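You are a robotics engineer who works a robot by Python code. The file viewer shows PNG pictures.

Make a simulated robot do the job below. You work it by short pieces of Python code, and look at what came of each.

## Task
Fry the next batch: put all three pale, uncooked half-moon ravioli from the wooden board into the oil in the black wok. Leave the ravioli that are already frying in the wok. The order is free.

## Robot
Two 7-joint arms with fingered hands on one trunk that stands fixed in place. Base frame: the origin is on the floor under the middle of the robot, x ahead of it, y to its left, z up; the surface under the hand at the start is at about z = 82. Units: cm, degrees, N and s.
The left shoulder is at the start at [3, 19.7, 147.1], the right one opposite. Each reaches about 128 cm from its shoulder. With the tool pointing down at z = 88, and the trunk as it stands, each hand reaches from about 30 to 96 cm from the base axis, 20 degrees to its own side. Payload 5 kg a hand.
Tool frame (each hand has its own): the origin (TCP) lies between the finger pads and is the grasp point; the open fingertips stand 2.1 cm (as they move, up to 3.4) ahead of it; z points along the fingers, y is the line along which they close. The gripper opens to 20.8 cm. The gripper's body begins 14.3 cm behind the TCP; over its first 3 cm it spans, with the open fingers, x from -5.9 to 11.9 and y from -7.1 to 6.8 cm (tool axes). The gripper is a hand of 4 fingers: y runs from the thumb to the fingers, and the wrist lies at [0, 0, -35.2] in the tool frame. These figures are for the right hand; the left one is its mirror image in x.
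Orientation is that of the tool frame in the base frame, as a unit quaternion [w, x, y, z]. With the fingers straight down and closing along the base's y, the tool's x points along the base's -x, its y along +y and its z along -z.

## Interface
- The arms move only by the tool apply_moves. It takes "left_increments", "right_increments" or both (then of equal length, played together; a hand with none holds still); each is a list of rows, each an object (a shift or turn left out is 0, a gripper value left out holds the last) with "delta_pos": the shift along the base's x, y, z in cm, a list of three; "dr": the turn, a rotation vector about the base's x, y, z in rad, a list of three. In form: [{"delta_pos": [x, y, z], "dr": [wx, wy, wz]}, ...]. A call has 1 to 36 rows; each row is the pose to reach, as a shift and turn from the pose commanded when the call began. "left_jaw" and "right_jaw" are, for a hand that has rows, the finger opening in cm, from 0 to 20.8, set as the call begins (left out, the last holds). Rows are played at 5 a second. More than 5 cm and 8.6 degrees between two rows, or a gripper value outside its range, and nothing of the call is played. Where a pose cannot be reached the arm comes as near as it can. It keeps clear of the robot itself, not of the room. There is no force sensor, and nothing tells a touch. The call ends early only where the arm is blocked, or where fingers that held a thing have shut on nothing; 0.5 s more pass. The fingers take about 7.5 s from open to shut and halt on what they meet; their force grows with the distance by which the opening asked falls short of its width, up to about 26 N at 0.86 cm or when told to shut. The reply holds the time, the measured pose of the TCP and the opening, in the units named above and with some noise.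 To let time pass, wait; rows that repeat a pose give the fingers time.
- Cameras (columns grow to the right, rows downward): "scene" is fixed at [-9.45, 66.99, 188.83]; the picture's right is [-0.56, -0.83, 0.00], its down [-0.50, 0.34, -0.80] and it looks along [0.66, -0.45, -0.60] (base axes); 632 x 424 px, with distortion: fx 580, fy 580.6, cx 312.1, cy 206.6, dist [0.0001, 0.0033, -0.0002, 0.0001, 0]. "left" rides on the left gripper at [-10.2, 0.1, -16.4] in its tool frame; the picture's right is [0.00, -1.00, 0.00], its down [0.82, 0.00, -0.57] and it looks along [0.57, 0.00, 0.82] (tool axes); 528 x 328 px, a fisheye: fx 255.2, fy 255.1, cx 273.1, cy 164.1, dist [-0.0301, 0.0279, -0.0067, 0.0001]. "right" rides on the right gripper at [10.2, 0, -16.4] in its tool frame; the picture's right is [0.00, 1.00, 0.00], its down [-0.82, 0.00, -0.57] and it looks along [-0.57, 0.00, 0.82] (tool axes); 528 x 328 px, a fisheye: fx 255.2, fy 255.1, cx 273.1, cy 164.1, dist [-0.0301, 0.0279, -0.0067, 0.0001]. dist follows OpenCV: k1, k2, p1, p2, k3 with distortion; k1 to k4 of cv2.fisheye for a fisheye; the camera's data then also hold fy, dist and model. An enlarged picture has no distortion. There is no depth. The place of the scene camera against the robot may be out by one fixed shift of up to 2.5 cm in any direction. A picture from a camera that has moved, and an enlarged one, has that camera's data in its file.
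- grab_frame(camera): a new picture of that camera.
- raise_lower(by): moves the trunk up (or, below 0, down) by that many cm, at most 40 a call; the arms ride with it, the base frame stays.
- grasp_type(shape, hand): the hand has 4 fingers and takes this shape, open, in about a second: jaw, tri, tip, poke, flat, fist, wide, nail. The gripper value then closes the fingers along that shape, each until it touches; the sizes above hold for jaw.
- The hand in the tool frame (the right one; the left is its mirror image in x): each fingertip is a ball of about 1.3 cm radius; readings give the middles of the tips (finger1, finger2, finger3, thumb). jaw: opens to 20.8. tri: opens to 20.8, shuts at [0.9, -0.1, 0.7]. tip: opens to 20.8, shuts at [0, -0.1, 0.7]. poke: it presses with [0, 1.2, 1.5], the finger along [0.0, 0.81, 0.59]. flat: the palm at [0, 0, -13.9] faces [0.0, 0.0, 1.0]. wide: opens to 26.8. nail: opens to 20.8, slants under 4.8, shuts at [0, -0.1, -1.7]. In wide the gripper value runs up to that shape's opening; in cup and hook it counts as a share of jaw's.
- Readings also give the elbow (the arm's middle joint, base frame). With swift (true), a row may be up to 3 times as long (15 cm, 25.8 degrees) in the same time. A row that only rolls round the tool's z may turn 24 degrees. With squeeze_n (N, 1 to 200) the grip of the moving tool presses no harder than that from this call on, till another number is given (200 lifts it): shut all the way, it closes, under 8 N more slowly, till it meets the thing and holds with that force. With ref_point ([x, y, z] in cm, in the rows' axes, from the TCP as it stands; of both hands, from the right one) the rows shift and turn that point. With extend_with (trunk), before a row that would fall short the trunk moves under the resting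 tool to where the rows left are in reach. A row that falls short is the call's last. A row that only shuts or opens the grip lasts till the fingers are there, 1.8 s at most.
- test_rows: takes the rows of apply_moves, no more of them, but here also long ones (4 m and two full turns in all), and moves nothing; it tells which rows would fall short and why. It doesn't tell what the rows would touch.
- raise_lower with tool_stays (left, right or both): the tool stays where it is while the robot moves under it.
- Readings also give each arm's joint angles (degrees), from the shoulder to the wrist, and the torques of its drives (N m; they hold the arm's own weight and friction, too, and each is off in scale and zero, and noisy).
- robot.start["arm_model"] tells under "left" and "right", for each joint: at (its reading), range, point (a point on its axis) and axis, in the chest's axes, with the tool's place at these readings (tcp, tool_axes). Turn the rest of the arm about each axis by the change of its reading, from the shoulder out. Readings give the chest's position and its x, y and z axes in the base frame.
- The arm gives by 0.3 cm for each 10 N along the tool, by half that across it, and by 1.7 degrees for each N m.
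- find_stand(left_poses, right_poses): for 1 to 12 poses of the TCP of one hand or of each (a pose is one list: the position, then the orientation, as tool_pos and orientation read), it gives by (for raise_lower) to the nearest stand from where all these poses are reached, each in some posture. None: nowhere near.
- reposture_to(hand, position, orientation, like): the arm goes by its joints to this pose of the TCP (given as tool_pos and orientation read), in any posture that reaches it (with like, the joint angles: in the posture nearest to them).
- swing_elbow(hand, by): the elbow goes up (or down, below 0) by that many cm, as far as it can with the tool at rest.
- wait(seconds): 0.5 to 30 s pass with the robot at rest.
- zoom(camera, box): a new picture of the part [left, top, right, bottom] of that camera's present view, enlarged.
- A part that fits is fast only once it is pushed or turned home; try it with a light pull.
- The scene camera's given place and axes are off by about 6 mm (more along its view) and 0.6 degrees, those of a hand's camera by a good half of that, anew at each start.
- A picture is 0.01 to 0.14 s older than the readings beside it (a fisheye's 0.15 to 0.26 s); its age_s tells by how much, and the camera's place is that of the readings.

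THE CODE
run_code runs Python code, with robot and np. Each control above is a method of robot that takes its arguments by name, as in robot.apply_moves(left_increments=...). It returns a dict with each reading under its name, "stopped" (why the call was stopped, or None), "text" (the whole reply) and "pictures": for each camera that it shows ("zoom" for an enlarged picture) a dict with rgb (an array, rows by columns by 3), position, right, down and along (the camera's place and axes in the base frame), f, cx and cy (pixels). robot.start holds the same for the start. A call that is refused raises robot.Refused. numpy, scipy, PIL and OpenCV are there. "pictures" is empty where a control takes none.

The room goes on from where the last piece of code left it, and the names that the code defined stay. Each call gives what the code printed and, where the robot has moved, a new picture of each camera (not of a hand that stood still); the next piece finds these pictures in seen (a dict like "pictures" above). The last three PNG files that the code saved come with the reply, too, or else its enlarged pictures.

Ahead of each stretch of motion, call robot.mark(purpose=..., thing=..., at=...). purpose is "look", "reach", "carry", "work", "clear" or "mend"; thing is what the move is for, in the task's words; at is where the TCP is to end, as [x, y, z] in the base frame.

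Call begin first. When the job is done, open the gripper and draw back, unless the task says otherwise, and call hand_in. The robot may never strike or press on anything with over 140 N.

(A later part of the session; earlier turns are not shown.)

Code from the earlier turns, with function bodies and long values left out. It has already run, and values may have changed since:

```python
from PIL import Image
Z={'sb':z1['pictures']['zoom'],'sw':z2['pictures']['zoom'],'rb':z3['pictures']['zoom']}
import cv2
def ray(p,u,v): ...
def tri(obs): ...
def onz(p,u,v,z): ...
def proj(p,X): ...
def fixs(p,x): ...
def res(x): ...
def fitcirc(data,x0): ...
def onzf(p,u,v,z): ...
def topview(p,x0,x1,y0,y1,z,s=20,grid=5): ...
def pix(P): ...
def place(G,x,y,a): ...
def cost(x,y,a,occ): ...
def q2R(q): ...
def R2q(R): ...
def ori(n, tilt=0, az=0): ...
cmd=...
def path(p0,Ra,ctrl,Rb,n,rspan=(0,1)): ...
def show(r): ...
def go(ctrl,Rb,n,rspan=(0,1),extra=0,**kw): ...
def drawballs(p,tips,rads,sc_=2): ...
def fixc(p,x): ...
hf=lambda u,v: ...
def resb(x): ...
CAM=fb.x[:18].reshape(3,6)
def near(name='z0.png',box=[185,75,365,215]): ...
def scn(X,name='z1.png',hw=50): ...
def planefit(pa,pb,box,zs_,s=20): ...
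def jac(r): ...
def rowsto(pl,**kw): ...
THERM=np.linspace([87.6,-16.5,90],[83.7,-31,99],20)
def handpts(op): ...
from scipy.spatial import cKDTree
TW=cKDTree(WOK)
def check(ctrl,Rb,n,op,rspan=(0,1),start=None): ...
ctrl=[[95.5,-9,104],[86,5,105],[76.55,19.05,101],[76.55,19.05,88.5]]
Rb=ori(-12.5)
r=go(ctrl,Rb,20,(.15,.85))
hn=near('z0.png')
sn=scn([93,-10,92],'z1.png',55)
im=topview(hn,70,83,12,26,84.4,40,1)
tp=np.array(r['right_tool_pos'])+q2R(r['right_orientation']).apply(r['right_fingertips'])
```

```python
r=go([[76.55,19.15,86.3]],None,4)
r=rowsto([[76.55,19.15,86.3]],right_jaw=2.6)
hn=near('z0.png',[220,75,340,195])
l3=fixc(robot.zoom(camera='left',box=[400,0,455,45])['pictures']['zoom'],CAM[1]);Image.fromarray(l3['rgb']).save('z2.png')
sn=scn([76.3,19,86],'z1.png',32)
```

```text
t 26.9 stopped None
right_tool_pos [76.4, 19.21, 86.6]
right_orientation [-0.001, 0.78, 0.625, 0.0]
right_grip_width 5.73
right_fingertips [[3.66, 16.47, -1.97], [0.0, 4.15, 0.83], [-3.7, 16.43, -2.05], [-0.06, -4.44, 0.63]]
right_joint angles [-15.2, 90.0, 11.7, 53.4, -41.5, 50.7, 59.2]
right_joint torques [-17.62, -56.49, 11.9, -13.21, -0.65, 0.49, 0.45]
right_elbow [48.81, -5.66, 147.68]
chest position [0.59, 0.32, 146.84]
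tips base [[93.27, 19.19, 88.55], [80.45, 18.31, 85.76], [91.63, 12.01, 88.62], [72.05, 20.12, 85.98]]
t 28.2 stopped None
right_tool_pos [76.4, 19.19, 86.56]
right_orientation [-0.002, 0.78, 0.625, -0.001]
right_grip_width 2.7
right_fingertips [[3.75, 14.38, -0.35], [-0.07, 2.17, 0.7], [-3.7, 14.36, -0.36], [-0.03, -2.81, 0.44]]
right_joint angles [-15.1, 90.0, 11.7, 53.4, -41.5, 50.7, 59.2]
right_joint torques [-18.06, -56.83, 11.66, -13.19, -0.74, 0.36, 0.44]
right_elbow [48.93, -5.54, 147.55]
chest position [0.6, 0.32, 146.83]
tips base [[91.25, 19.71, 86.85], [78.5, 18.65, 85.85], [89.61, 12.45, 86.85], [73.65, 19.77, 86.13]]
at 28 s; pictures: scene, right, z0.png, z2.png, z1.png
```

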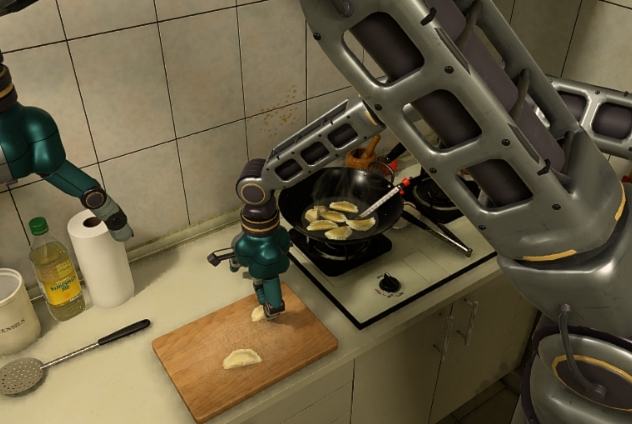

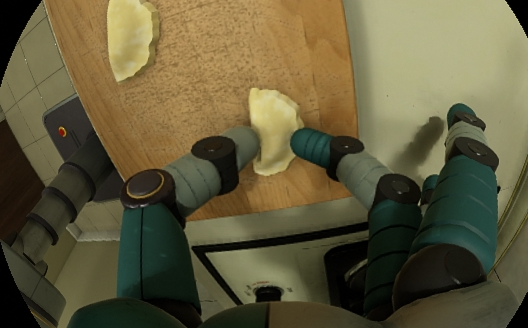

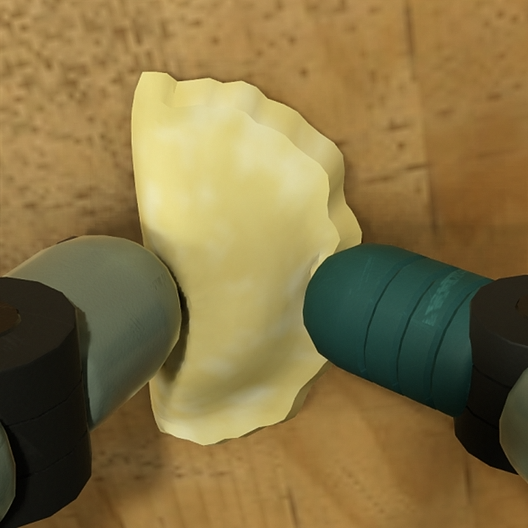

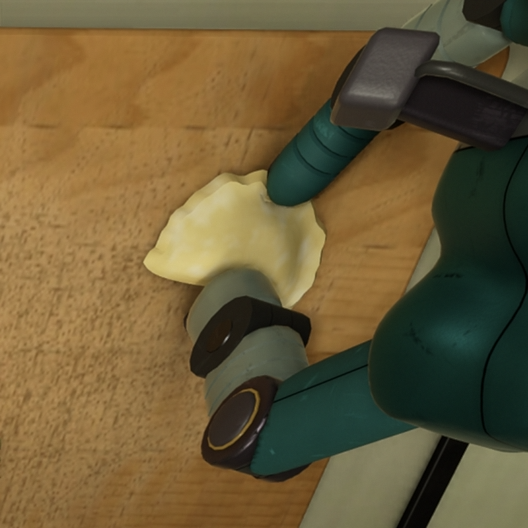

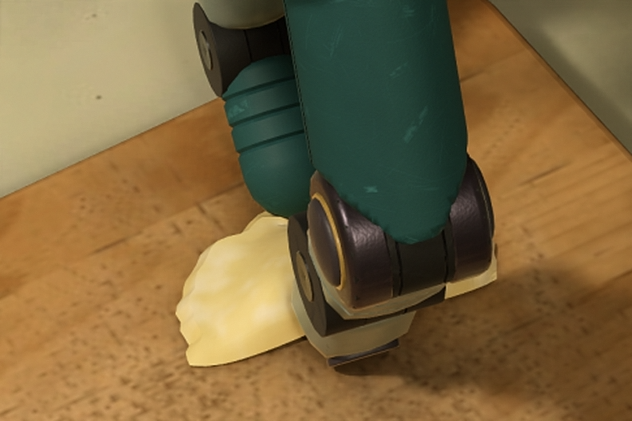

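```python
robot.mark(purpose='carry',thing='second uncooked raviolo, into the oil in the wok',at=[82.5,-12.7,94.5])
r=rowsto([[76.55,19.15,z] for z in (86.3,86.3,86.35,86.6,87.1,87.9,88.8,89.6)],right_jaw=2.1)
hn=near('z0.png',[220,75,340,195])
sn=scn([76.3,19,87],'z1.png',32)
sw2=scn([89,-12,91],'z2.png',55)
```

```text
t 30.2 stopped None
right_tool_pos [76.29, 19.08, 89.83]
right_orientation [0.0, 0.781, 0.625, 0.001]
right_grip_width 2.13
right_fingertips [[3.72, 16.51, -2.02], [0.04, 2.35, 0.76], [-3.72, 16.44, -2.04], [0.0, -2.61, 0.47]]
right_joint angles [-15.8, 86.4, 11.6, 56.8, -41.0, 50.9, 59.9]
right_joint torques [-17.75, -56.65, 12.18, -13.71, -0.56, 0.4, 0.49]
right_elbow [48.78, -6.08, 150.67]
chest position [0.59, 0.31, 146.83]
tips base [[93.21, 19.09, 91.88], [78.59, 18.6, 89.07], [91.51, 11.84, 91.88], [73.74, 19.65, 89.36]]
at 30 s; pictures: scene, right, z0.png, z1.png, z2.png
```

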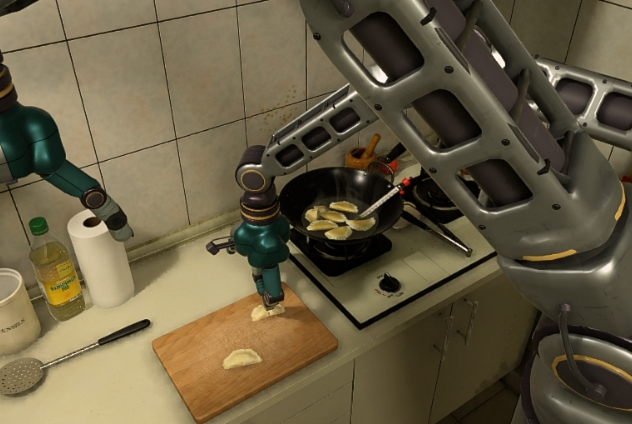

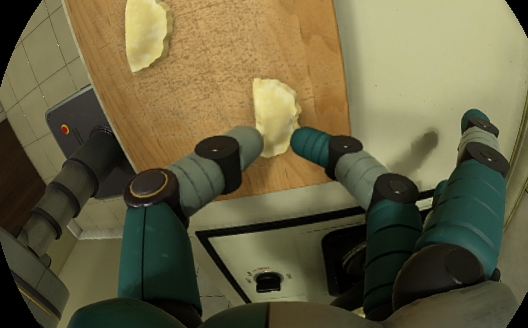

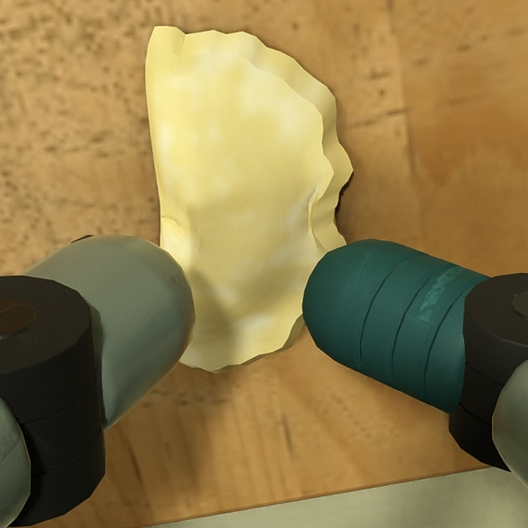

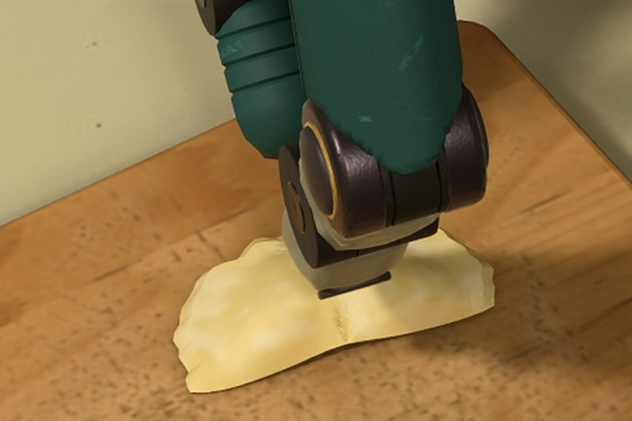

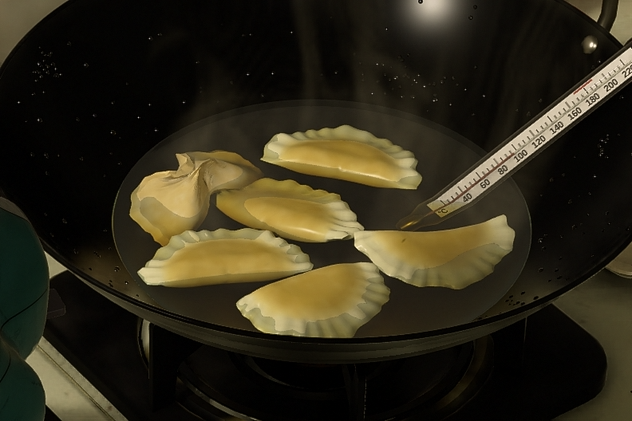

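```python
robot.mark(purpose='mend',thing='second uncooked raviolo, grip anew with the nails',at=[76.4,19.1,84.5])
r=robot.grasp_type(shape='nail',hand='right');show(r)
r=go([[76.55,19.15,87.6]],None,28,right_jaw=4.8)
hn=near('z0.png')
sn=scn([76.3,19,88],'z1.png',40)
l3=fixc(robot.zoom(camera='left',box=[400,0,465,60])['pictures']['zoom'],CAM[1]);Image.fromarray(l3['rgb']).save('z2.png')
```

```text
t 31.1 stopped None
right_tool_pos [76.32, 19.09, 89.78]
right_orientation [-0.001, 0.78, 0.626, -0.001]
right_grip_width 19.46
right_fingertips [[3.72, 16.36, -1.97], [-0.11, 11.26, 1.0], [-3.72, 16.4, -1.99], [0.07, -11.26, 0.87]]
right_joint angles [-15.7, 86.6, 11.7, 56.4, -40.9, 51.2, 59.7]
right_joint torques [-18.06, -58.13, 12.65, -13.85, -0.53, 0.56, 0.36]
right_elbow [49.11, -6.03, 150.37]
chest position [0.62, 0.33, 146.83]
tips base [[93.1, 19.18, 91.7], [87.29, 16.55, 88.75], [91.53, 11.91, 91.73], [65.34, 21.6, 88.94]]
t 39.9 stopped None
right_tool_pos [76.52, 19.19, 87.61]
right_orientation [-0.001, 0.78, 0.626, -0.001]
right_grip_width 4.82
right_fingertips [[3.72, 16.36, -1.97], [-0.01, 3.68, -1.6], [-3.72, 16.4, -1.99], [0.03, -3.99, -1.78]]
right_joint angles [-15.6, 88.7, 11.3, 54.5, -40.8, 50.8, 59.2]
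right_joint torques [-18.23, -58.18, 11.88, -13.82, -0.63, 0.42, 0.45]
right_elbow [49.02, -5.78, 148.78]
chest position [0.63, 0.33, 146.83]
tips base [[93.3, 19.28, 89.53], [80.12, 18.38, 89.2], [91.73, 12.01, 89.56], [72.64, 20.08, 89.4]]
at 40 s; pictures: scene, right, z0.png, z1.png, z2.png
```

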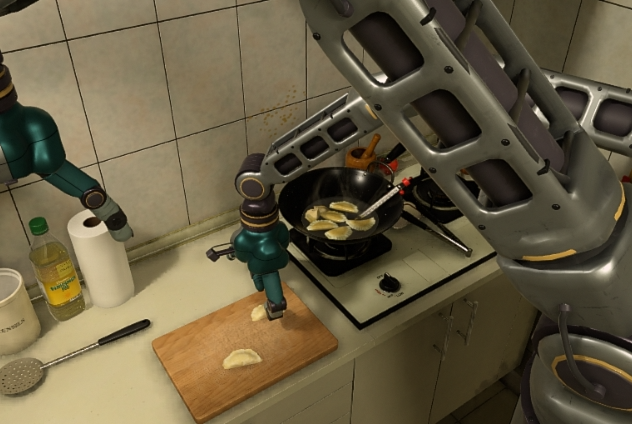

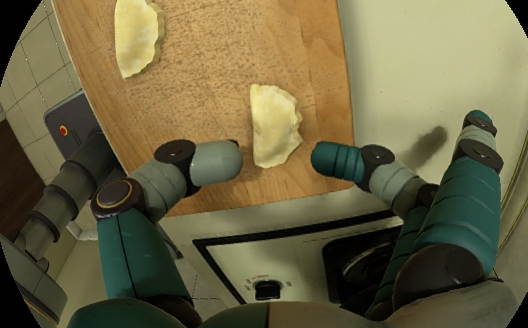

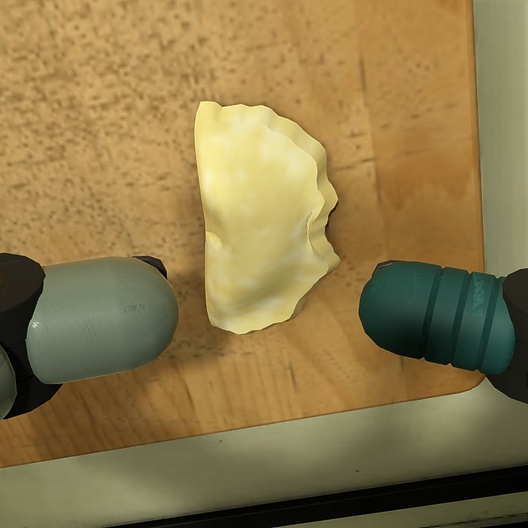

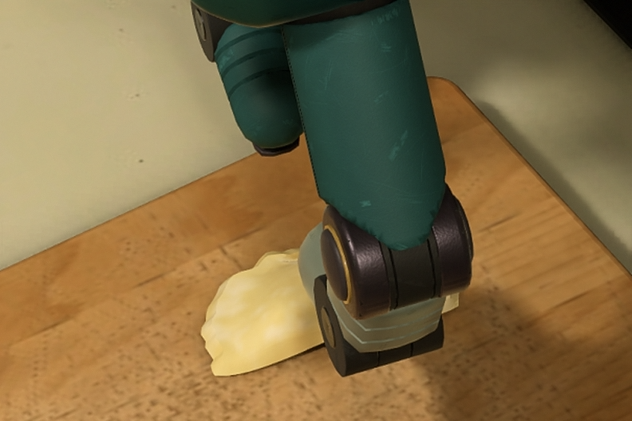

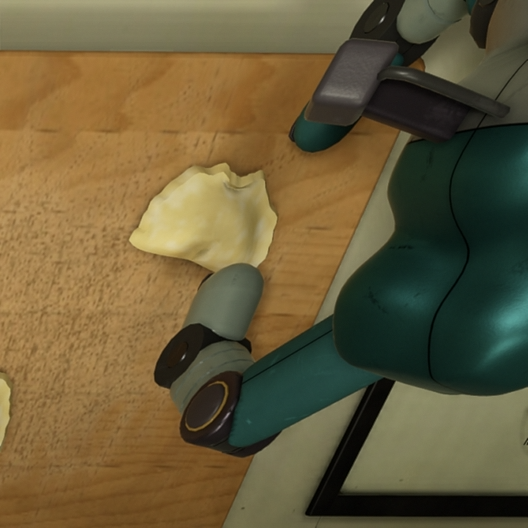

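```python
e1=onz(hn,205,235,84.6);e2=onz(hn,335,230,84.3);print(e1,e2,(e1+e2)/2,onz(hn,210,102,84.3),onz(hn,235,333,84.8))
m_=(e1+e2)/2
assert np.linalg.norm(m_[:2]-[76.5,19.1])<.8
r=go([[m_[0]+.15,19.15,84.25]],None,6)
hn=near('z0.png',[205,85,345,215])
sn=scn([76.3,19,86],'z1.png',32)
```

```text
[74.54 19.3  84.6 ] [78.7  18.37 84.3 ] [76.62  18.835 84.45 ] [75.8  23.35 84.3 ] [74.57 15.4  84.8 ]
t 41.4 stopped None
right_tool_pos [76.62, 19.09, 84.42]
right_orientation [-0.001, 0.78, 0.626, -0.001]
right_grip_width 4.82
right_fingertips [[3.72, 16.36, -1.97], [-0.01, 3.68, -1.6], [-3.72, 16.4, -1.99], [0.03, -3.99, -1.78]]
right_joint angles [-15.2, 92.5, 10.9, 50.4, -40.5, 50.5, 57.8]
right_joint torques [-18.53, -58.58, 11.62, -13.86, -0.6, 0.39, 0.42]
right_elbow [48.63, -5.1, 145.62]
chest position [0.62, 0.33, 146.83]
tips base [[93.4, 19.18, 86.34], [80.22, 18.28, 86.01], [91.83, 11.91, 86.37], [72.74, 19.98, 86.21]]
at 41 s; pictures: scene, right, z0.png, z1.png
```

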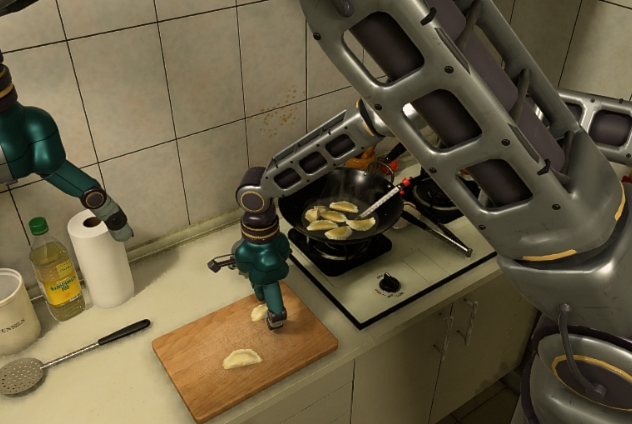

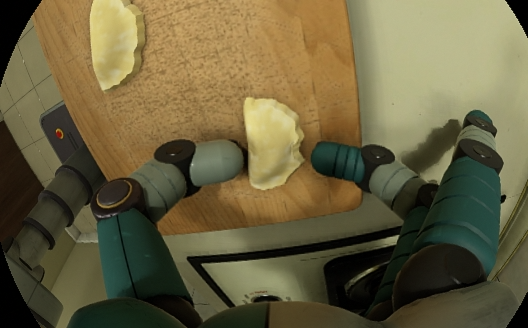

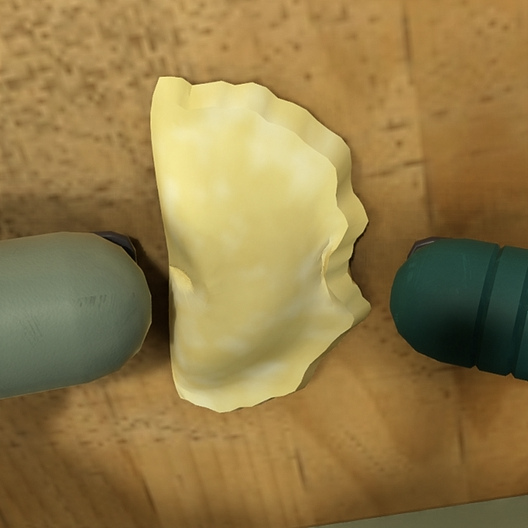

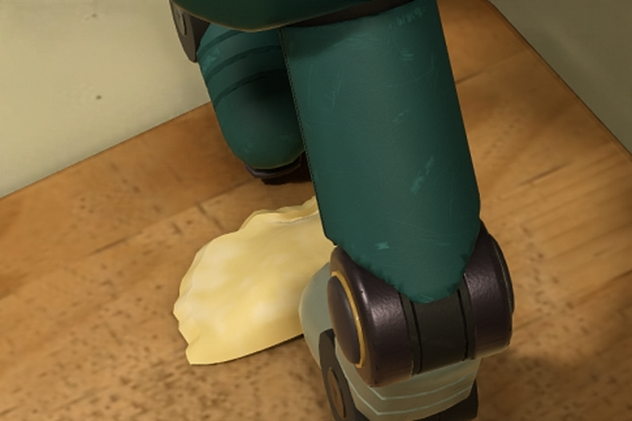

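```python
x_=cmd['right'][0][0]-.1
r=rowsto([[x_,19.2,84.0],[x_,19.2,83.85]])
r=rowsto([[x_,19.2,83.85]],right_jaw=2.2)
hn=near('z0.png',[205,85,345,215])
sn=scn([76.3,19,86],'z1.png',32)
l3=fixc(robot.zoom(camera='left',box=[400,0,455,45])['pictures']['zoom'],CAM[1]);Image.fromarray(l3['rgb']).save('z2.png')
```

```text
t 42.1 stopped None
right_tool_pos [76.54, 18.89, 83.97]
right_orientation [-0.001, 0.78, 0.626, -0.001]
right_grip_width 4.82
right_fingertips [[3.72, 16.36, -1.97], [-0.01, 3.68, -1.6], [-3.72, 16.4, -1.99], [0.03, -3.99, -1.78]]
right_joint angles [-15.2, 92.8, 10.8, 50.3, -40.6, 50.2, 57.9]
right_joint torques [-18.53, -58.68, 11.17, -14.06, -0.64, 0.46, 0.43]
right_elbow [48.58, -5.09, 145.28]
chest position [0.63, 0.33, 146.83]
tips base [[93.32, 18.98, 85.89], [80.14, 18.08, 85.56], [91.75, 11.71, 85.92], [72.66, 19.78, 85.76]]
t 43.8 stopped None
right_tool_pos [76.56, 18.89, 84.01]
right_orientation [-0.001, 0.78, 0.626, -0.001]
right_grip_width 2.21
right_fingertips [[3.7, 14.84, -0.72], [0.01, 2.11, -1.76], [-3.77, 14.81, -0.69], [-0.02, -2.77, -1.92]]
right_joint angles [-15.2, 92.8, 10.8, 50.4, -40.6, 50.2, 57.9]
right_joint torques [-18.09, -57.54, 11.44, -13.84, -0.5, 0.51, 0.4]
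right_elbow [48.58, -5.09, 145.28]
chest position [0.62, 0.33, 146.83]
tips base [[91.85, 19.29, 84.69], [78.63, 18.44, 85.76], [90.2, 12.0, 84.66], [73.86, 19.47, 85.94]]
at 44 s; pictures: scene, right, z0.png, z1.png, z2.png
```

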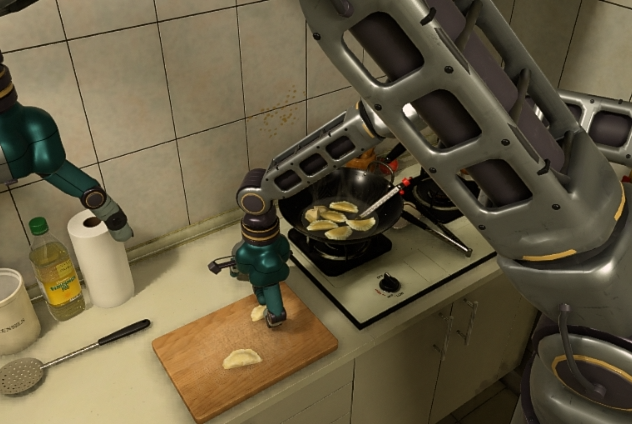

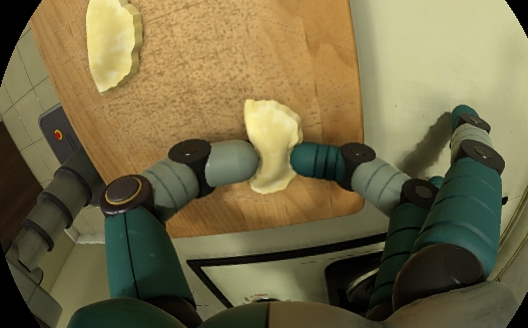

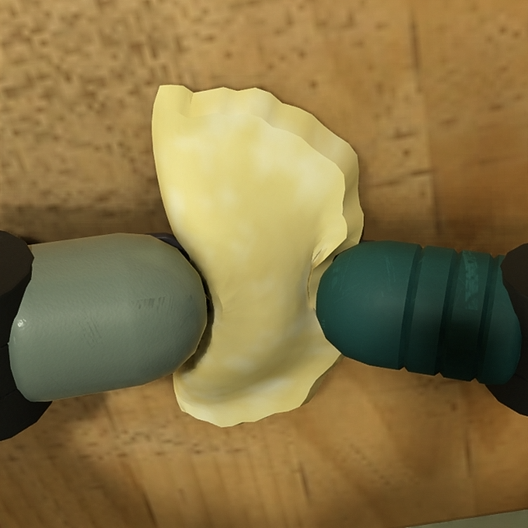

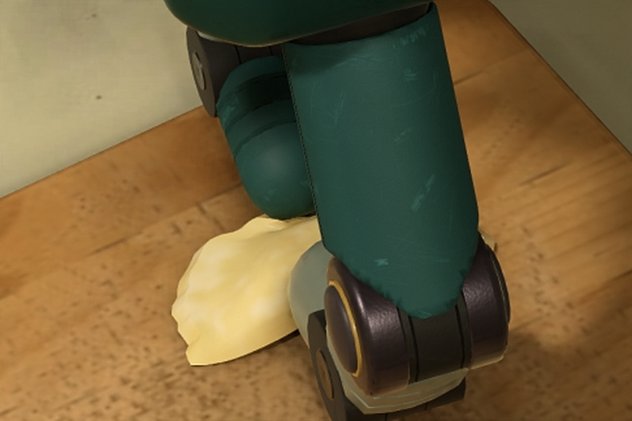

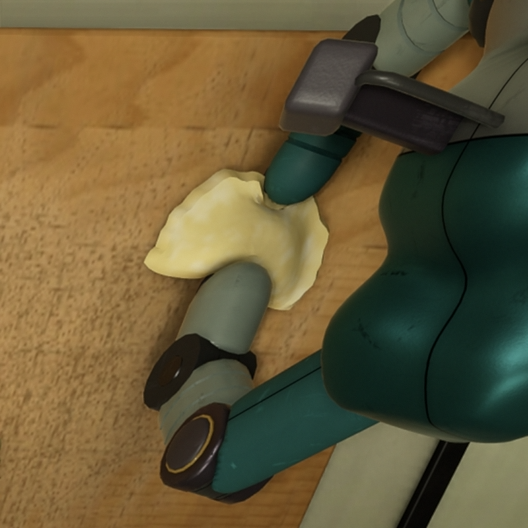

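```python
robot.mark(purpose='carry',thing='second uncooked raviolo, into the oil in the wok',at=[84,-12,93])
r=rowsto([[x_,19.2,z] for z in (84.1,84.6,85.3,86.1,86.9,87.5)])
hn=near('z0.png',[150,70,400,250])
sn=scn([76.3,19,88],'z1.png',36)
sw2=scn([89,-12,91],'z2.png',55)
Image.fromarray(topview(sw2,72,108,-30,6,90.1)).save('z2.png')
```

```text
t 45.5 stopped None
right_tool_pos [76.53, 19.16, 87.66]
right_orientation [-0.001, 0.78, 0.626, 0.0]
right_grip_width 2.1
right_fingertips [[3.75, 16.38, -1.93], [-0.02, 2.41, -1.59], [-3.7, 16.41, -2.0], [0.0, -2.56, -1.82]]
right_joint angles [-15.3, 88.9, 11.9, 54.3, -41.6, 50.9, 59.4]
right_joint torques [-17.93, -58.65, 12.71, -13.72, -0.47, 0.64, 0.42]
right_elbow [49.11, -5.72, 148.41]
chest position [0.61, 0.39, 146.93]
tips base [[93.34, 19.27, 89.57], [78.88, 18.62, 89.25], [91.75, 11.99, 89.63], [74.03, 19.71, 89.48]]
at 45 s; pictures: scene, right, z0.png, z1.png, z2.png
```

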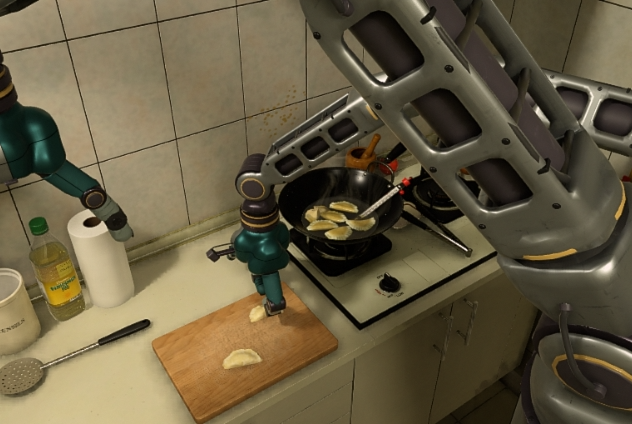

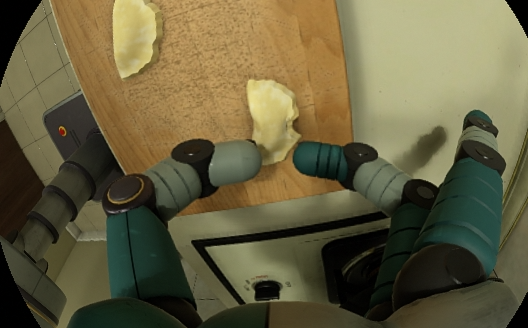

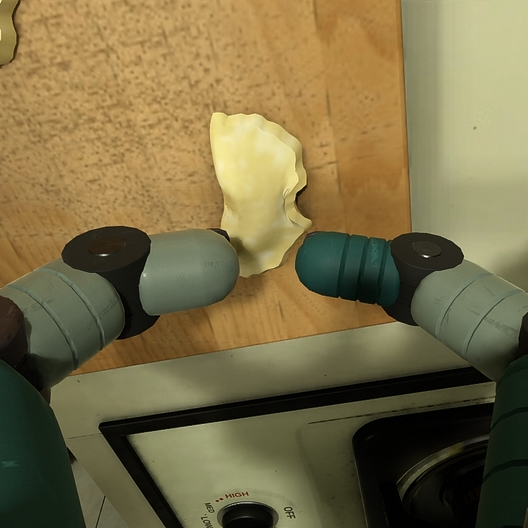

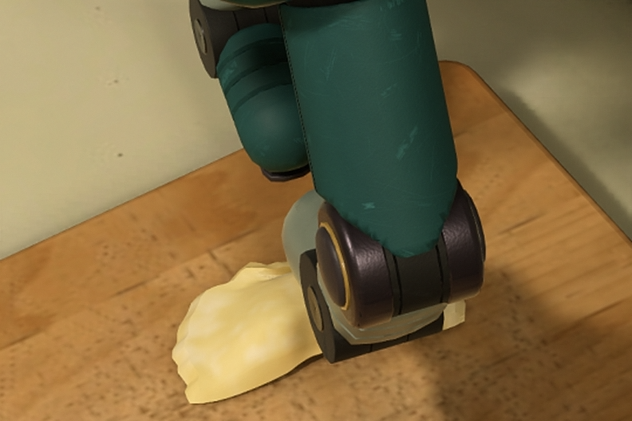

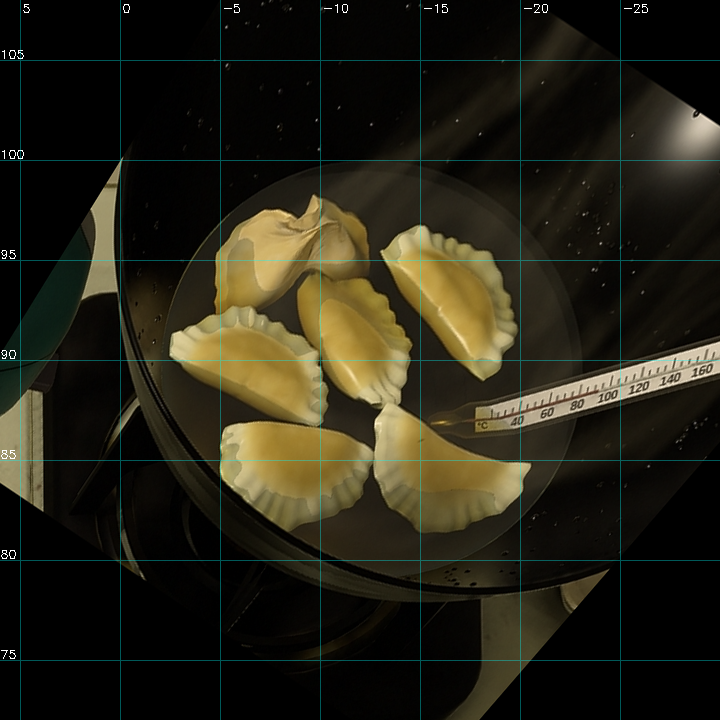

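```python
e1=onz(hn,224,207,84.5);e2=onz(hn,297,203,84.4);m_=(e1+e2)/2;print(e1,e2,m_,onz(hn,220,113,84.2),onz(hn,248,276,84.7))
assert np.linalg.norm(m_[:2]-[76.5,19.1])<.9
robot.mark(purpose='mend',thing='second uncooked raviolo, grip anew with the nails on the board',at=[float(m_[0]),float(m_[1]),83.6])
r=go([[m_[0]+.1,m_[1]+.3,83.45]],None,8,right_jaw=4.5)
hn=near('z0.png',[205,85,345,215])
sn=scn([76.3,19,86],'z1.png',32)
```

```text
[74.77 19.76 84.5 ] [78.16 19.14 84.4 ] [76.465 19.45  84.45 ] [75.71 23.92 84.2 ] [74.96 15.77 84.7 ]
t 47.6 stopped None
right_tool_pos [76.58, 19.57, 83.91]
right_orientation [-0.001, 0.78, 0.626, 0.0]
right_grip_width 4.4
right_fingertips [[3.7, 16.42, -1.85], [0.05, 3.41, -1.63], [-3.69, 16.39, -1.92], [0.02, -3.81, -1.93]]
right_joint angles [-15.3, 93.5, 11.4, 49.4, -41.2, 50.5, 58.2]
right_joint torques [-17.73, -53.51, 11.35, -11.94, -0.26, 0.06, 0.39]
right_elbow [48.32, -4.85, 144.77]
chest position [0.57, 0.37, 146.94]
tips base [[93.41, 19.63, 85.74], [79.92, 18.88, 85.53], [91.79, 12.42, 85.8], [72.87, 20.41, 85.85]]
at 48 s; pictures: scene, right, z0.png, z1.png
```

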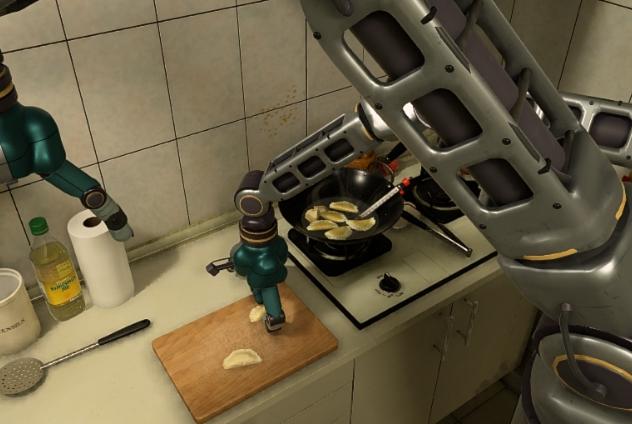

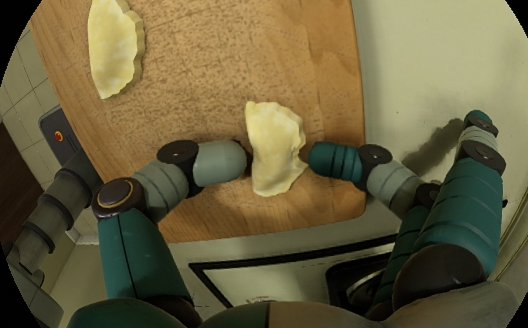

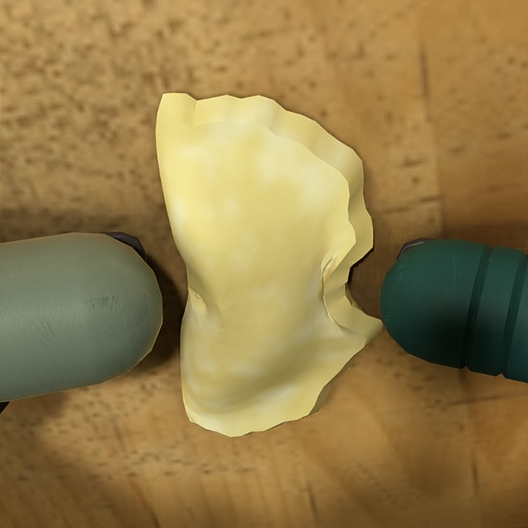

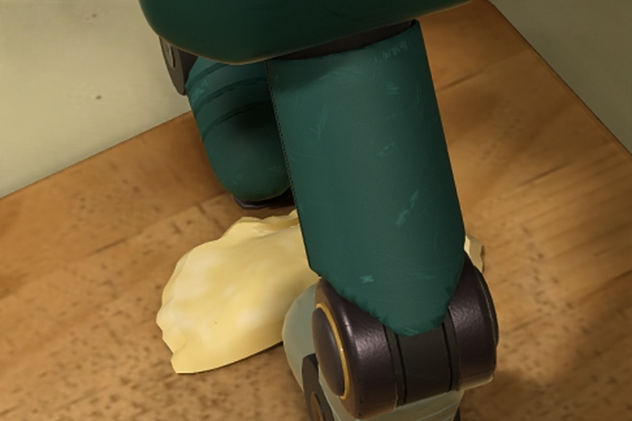

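```python
pc=cmd['right'][0].copy()
r=rowsto([pc],right_jaw=1.3)
hn=near('z0.png',[215,95,335,205])
sn=scn([76.3,19,86],'z1.png',32)
l3=fixc(robot.zoom(camera='left',box=[400,0,455,45])['pictures']['zoom'],CAM[1]);Image.fromarray(l3['rgb']).save('z2.png')
```

```text
t 48.5 stopped None
right_tool_pos [76.42, 19.69, 83.62]
right_orientation [-0.002, 0.78, 0.626, -0.001]
right_grip_width 3.51
right_fingertips [[3.72, 13.64, -0.03], [0.05, 2.71, -1.69], [-3.71, 13.65, -0.03], [0.02, -3.43, -1.97]]
right_joint angles [-15.3, 93.7, 11.5, 49.2, -41.1, 50.7, 58.1]
right_joint torques [-16.92, -56.44, 10.92, -13.44, -0.69, 0.35, 0.36]
right_elbow [48.46, -4.45, 145.16]
chest position [0.58, 0.39, 146.93]
tips base [[90.54, 20.37, 83.59], [79.08, 19.15, 85.3], [88.94, 13.11, 83.59], [73.08, 20.45, 85.6]]
at 48 s; pictures: scene, right, z0.png, z1.png, z2.png
```

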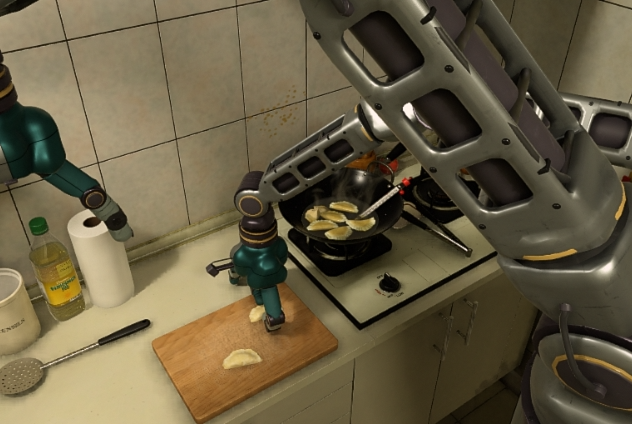

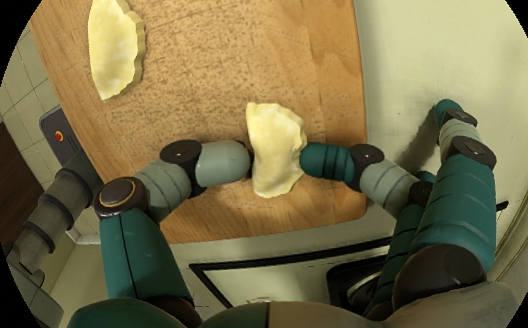

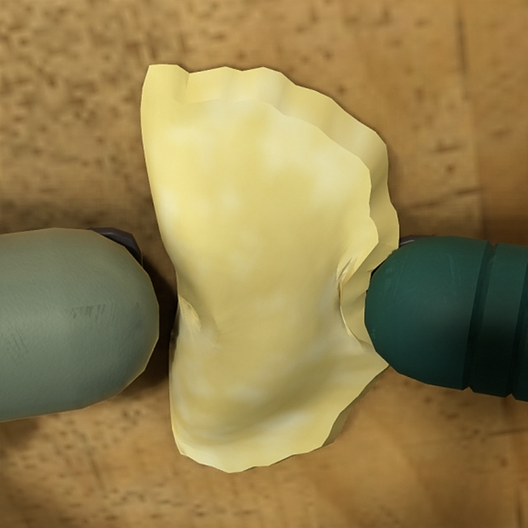

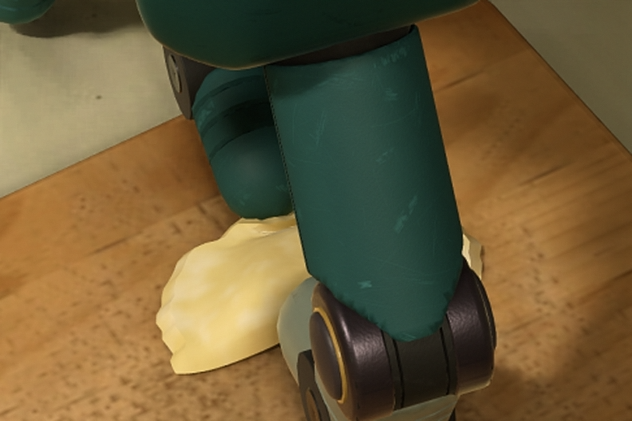

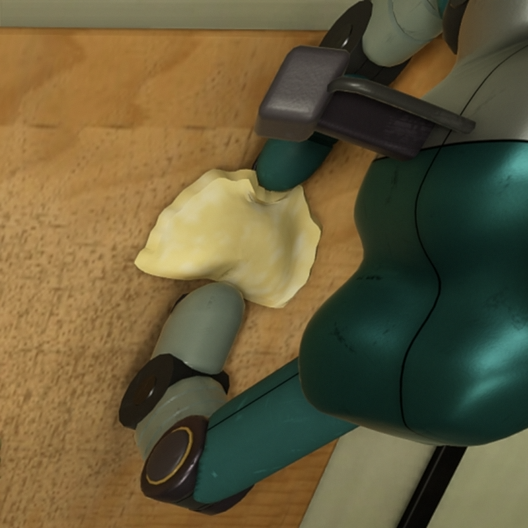

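```python
r=robot.wait(seconds=1.5);show(r)
hn=near('z0.png',[215,95,335,205])
sn=scn([76.3,19,86],'z1.png',42)
l3=fixc(robot.zoom(camera='left',box=[400,0,455,45])['pictures']['zoom'],CAM[1]);Image.fromarray(l3['rgb']).save('z2.png')
```

```text
t 50.0 stopped None
right_tool_pos [76.44, 19.66, 83.63]
right_orientation [-0.001, 0.78, 0.626, -0.001]
right_grip_width 2.31
right_fingertips [[3.69, 13.22, 0.3], [-0.02, 2.06, -1.69], [-3.7, 13.15, 0.31], [-0.07, -2.75, -1.93]]
right_joint angles [-15.3, 93.6, 11.4, 49.3, -41.1, 50.6, 58.1]
right_joint torques [-17.21, -56.34, 10.88, -12.68, -0.6, 0.43, 0.38]
right_elbow [48.51, -4.85, 144.76]
chest position [0.58, 0.39, 146.93]
tips base [[90.14, 20.4, 83.29], [78.45, 19.19, 85.31], [88.48, 13.2, 83.28], [73.75, 20.19, 85.57]]
at 50 s; pictures: scene, right, z0.png, z1.png, z2.png
```

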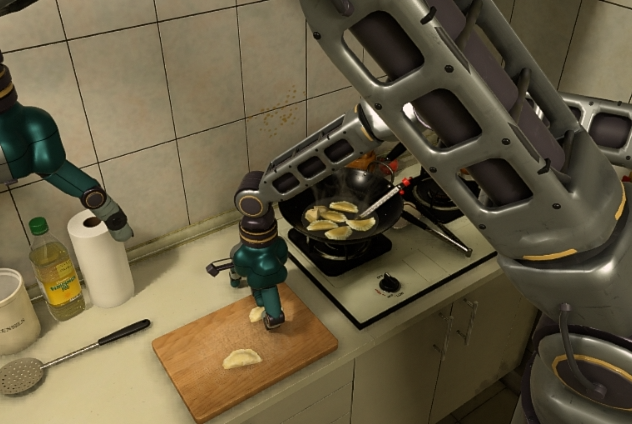

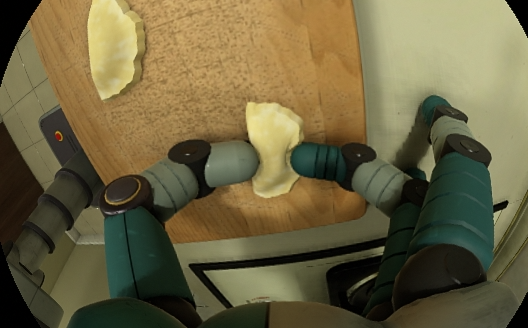

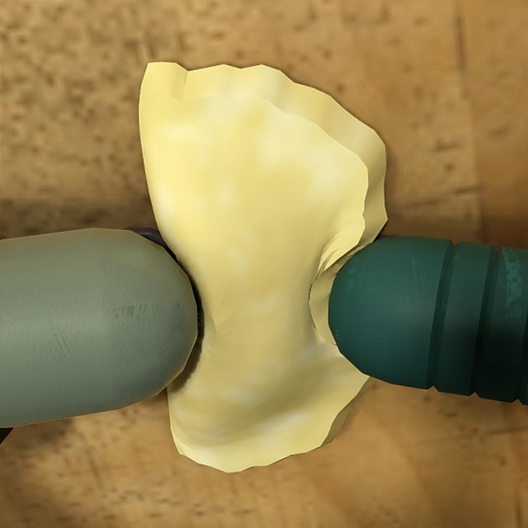

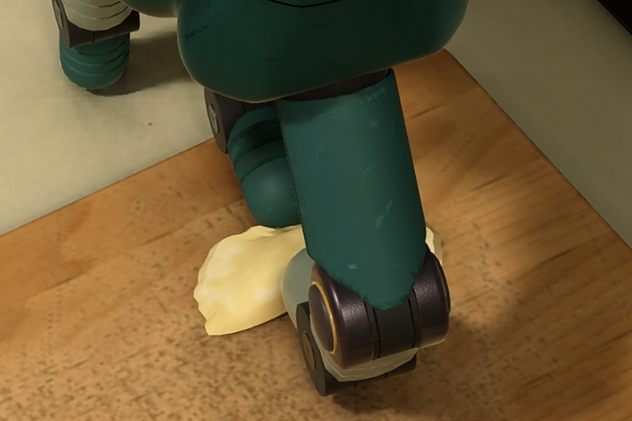

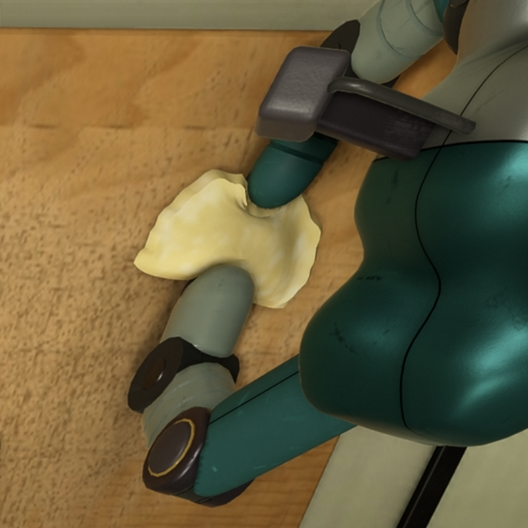

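```python
r=robot.wait(seconds=1.3);show(r)
hn=near('z2.png',[215,95,335,205])
if r['right_grip_width']<1.7:
    robot.mark(purpose='carry',thing='second uncooked raviolo, into the oil in the wok',at=[84,-12,93])
    r=rowsto([pc+[0,0,z] for z in (.3,.7,1.3,2.1,2.9,3.6,4)])
hn=near('z0.png',[195,75,355,215])
sn=scn([76.3,19,87],'z1.png',36)
```

```text
t 51.3 stopped None
right_tool_pos [76.41, 19.67, 83.66]
right_orientation [-0.001, 0.78, 0.626, -0.001]
right_grip_width 1.59
right_fingertips [[3.69, 13.22, 0.3], [0.0, 1.63, -1.69], [-3.7, 13.15, 0.31], [0.06, -2.39, -1.93]]
right_joint angles [-15.3, 93.6, 11.4, 49.3, -41.1, 50.7, 58.1]
right_joint torques [-16.61, -55.97, 10.84, -13.08, -0.69, 0.35, 0.43]
right_elbow [48.51, -4.85, 144.76]
chest position [0.57, 0.39, 146.93]
tips base [[90.11, 20.41, 83.32], [78.01, 19.32, 85.35], [88.45, 13.21, 83.31], [74.1, 20.25, 85.6]]
t 53.2 stopped None
right_tool_pos [76.33, 19.69, 87.63]
right_orientation [-0.001, 0.78, 0.626, 0.0]
right_grip_width 1.07
right_fingertips [[3.67, 15.77, -1.4], [-0.01, 1.75, -1.58], [-3.77, 15.8, -1.46], [-0.03, -2.22, -1.9]]
right_joint angles [-16.0, 89.3, 11.2, 53.6, -40.5, 51.0, 59.1]
right_joint torques [-17.94, -57.96, 12.58, -14.47, -0.44, 0.59, 0.37]
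right_elbow [48.77, -5.3, 148.45]
chest position [0.61, 0.39, 146.93]
tips base [[92.52, 19.86, 89.01], [78.04, 19.3, 89.21], [90.94, 12.59, 89.06], [74.16, 20.14, 89.53]]
at 53 s; pictures: scene, right, z2.png, z0.png, z1.png
```

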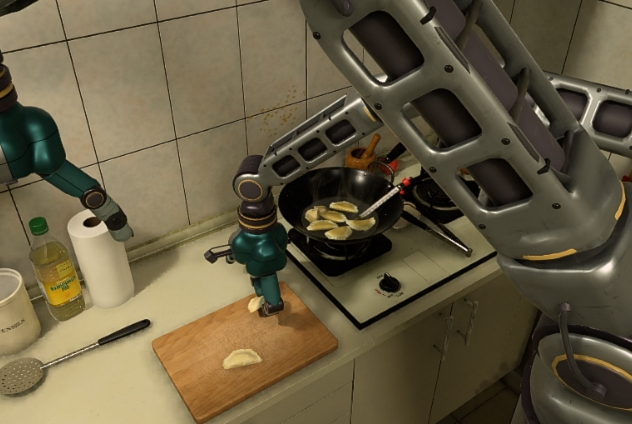

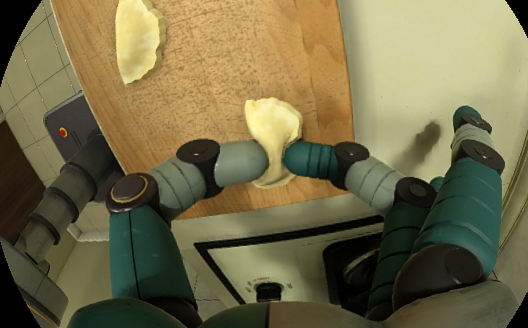

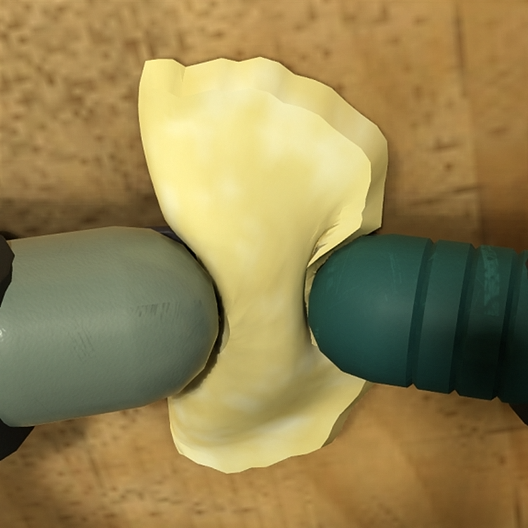

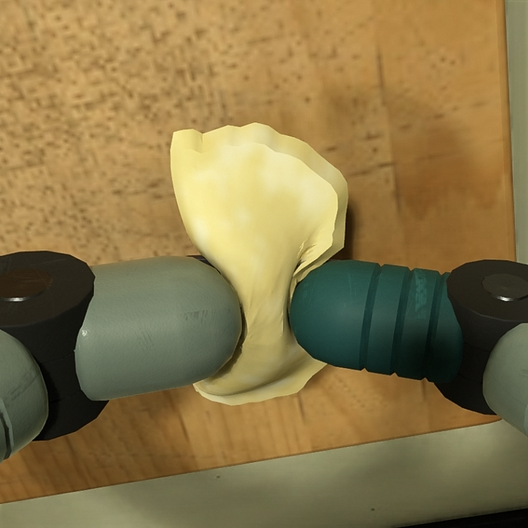

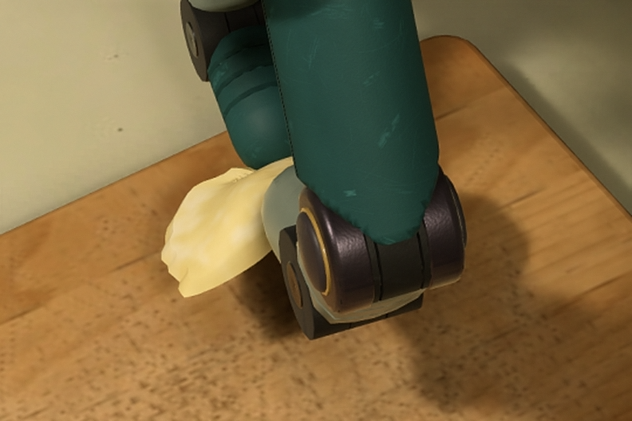

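```python
fr=fixc(seen['right'],CAM[2]);Rr=q2R(r['right_orientation']);pr=np.array(r['right_tool_pos'])
def ontool(p,u,v,x):
    o,d=ray(p,u,v);o=Rr.inv().apply(o-pr);d=Rr.inv().apply(d);return (o+d*(x-o[0])/d[0]).round(2)
for uv,x in [((197,148),1.5),((128,187),1.7),((350,150),1.35),((414,183),1.5),((473,121),5.05),((478,150),5.2),((445,266),5.3)]:print(uv,ontool(fr,*uv,x))
X=tri([(hn,177,131),(sn,184,296)]);print(X,Rr.inv().apply(X[0]-pr))
Image.fromarray(topview(fixc(Z['rw'],CAM[2]),70,118,-42,6,97,14)).save('t1.png')
```

```text
(197, 148) [ 1.5  -5.12 -2.28]
(128, 187) [ 1.7  -8.35 -6.7 ]
(350, 150) [ 1.35  5.17 -2.44]
(414, 183) [ 1.5   8.29 -6.27]
(473, 121) [ 5.05 12.98 -4.58]
(478, 150) [ 5.2   9.95 -8.42]
(445, 266) [  5.3    4.22 -14.  ]
(array([75.42, 23.8 , 87.32]), [0.03, 0.03]) [ 3.815 -1.778  0.318]
at 53 s; pictures: t1.png
```

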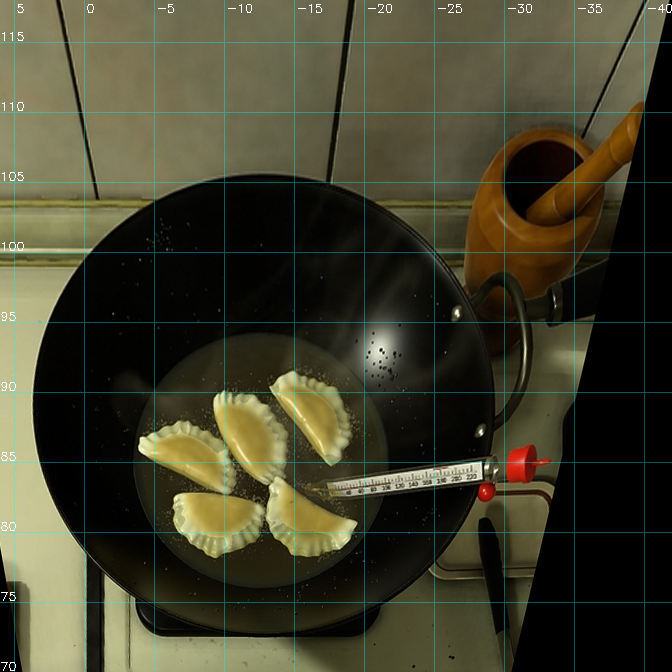

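```python
def chain(*P_,n=4): return np.vstack([np.linspace(a,b,n) for a,b in zip(P_[:-1],P_[1:])])
def handpts(op):
    h=op/2;sp=[15.7,-1.3] if op<3 else [16.4,-1.9]
    L=[chain([0,-1.6-h,-1.7],[0,-4.5-h,-2.1],[0,-8.3-.8*h,-6.5],[0,-5,-14]),chain([0,1.2+h,-1.5],[0,4.5+h,-2.4],[0,7.8+.8*h,-6.3]),[[.8,-4.5-h,-2.1],[-.8,-4.5-h,-2.1],[.6,4.5+h,-2.4],[-.6,4.5+h,-2.4]]]
    for x in(-3.7,3.7):L.append(chain([x,*sp],[x,13,-4.6],[x,10,-8.4],[x,5,-14]))
    return np.vstack(L)
OB=np.vstack([THERM,chain([88,-29.5,96.5],[89.5,-31.5,97.5],[97,-31,97.5],[98.5,-28.5,96.5],n=6),[[109,-33,93],[111,-38,97]]]);TT=cKDTree(OB)
polys2=[[(170,335),(215,310),(250,306),(290,325),(320,355),(328,395),(324,424),(305,424),(230,392),(171,356)],
[(297,280),(310,270),(370,280),(400,310),(412,345),(400,400),(375,408),(325,365),(300,315)],
[(381,251),(420,225),(475,245),(508,275),(517,335),(498,375),(482,380),(440,335)],
[(223,425),(270,422),(350,435),(372,455),(360,495),(325,523),(290,530),(245,505),(221,470)],
[(388,403),(435,435),(485,460),(530,463),(522,500),(485,530),(425,531),(390,505),(373,460),(377,420)],
[(217,310),(215,250),(245,220),(315,200),(350,205),(370,255),(360,275),(310,265),(260,305)]]
occ=np.zeros((360,360),np.uint8)
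for p in polys2: cv2.fillPoly(occ,[np.array(p,np.int32)//2],1)
HH=np.vstack([handpts(1.1),handpts(4.2)])
def clear(p,R):
    H=p+R.apply(HH);return TW.query(H)[0].min()-1.5,TT.query(H)[0].min()-2.6,H[:,2].min()-1.5,H[:,0].max()+1.5
def search(occ):
    cand=[]
    for x in np.arange(80,100,.75):
        for y in np.arange(-22,-2,.75):
            if np.hypot(x-89.7,y+12.7)>8.4:continue
            for a in range(-180,180,15):
                ov,out=cost(x,y,a,occ)
                if ov+out<.52:cand.append((ov+out,x,y,a))
    res_=[]
    for cst,x,y,a in cand:
        best=None
        for tl in(0,8,16,24):
            R=ori(a,tl,a);zok=None
            for z in np.arange(96,91.2,-.5):
                c_=clear(np.array([x,y,z]),R)
                if c_[0]<.9 or c_[1]<1 or c_[2]<91.2 or c_[3]>114:break
                zok=z
            if zok and(best is None or zok<best[0]):best=(zok,tl)
        if best:res_.append((cst+.06*(best[0]-91.5),cst,x,y,a,*best))
    res_.sort();sel=[]
    for q_ in res_:
        if all(np.hypot(q_[2]-s_[2],q_[3]-s_[3])>4 or abs((q_[4]-s_[4]+180)%360-180)>35 for s_ in sel):sel.append(q_)
    print(np.array(sel[:22]))
search(occ)
```

```text
[[   0.158    0.068   87.5    -17.5    150.      93.      16.   ]
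 [   0.187    0.037   87.5    -19.    -165.      94.      24.   ]
 [   0.223    0.103   87.5    -18.25   -30.      93.5     24.   ]
 [   0.251    0.071   89.     -20.5   -120.      94.5     24.   ]
 [   0.352    0.232   87.5    -17.5     15.      93.5      8.   ]
 [   0.361    0.271   97.25   -16.       0.      93.      16.   ]
 [   0.385    0.295   89.     -16.75   105.      93.       8.   ]
 [   0.406    0.286   88.25   -17.5    -75.      93.5     24.   ]
 [   0.407    0.287   92.75   -20.5    -75.      93.5     16.   ]
 [   0.413    0.353   98.     -12.25   -45.      92.5      8.   ]
 [   0.419    0.359   98.     -13.75    45.      92.5      8.   ]
 [   0.429    0.219   97.25   -14.5    165.      95.       0.   ]
 [   0.43     0.37    81.5    -13.    -135.      92.5      8.   ]
 [   0.461    0.371   96.5    -17.5    -45.      93.      16.   ]
 [   0.475    0.235   90.5    -20.5    105.      95.5      0.   ]
 [   0.48     0.36    81.5    -12.25   150.      93.5      8.   ]
 [   0.501    0.411   87.5    -14.5   -165.      93.      16.   ]
 [   0.504    0.414   89.     -13.75    15.      93.      16.   ]
 [   0.504    0.384   98.     -11.5      0.      93.5     24.   ]
 [   0.505    0.385   96.5    -14.5    -90.      93.5     24.   ]
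 [   0.508    0.418   96.5    -13.      90.      93.      16.   ]
 [   0.512    0.272   81.5    -12.25     0.      95.5      0.   ]]
at 53 s; pictures: none, as the robot has not moved
```

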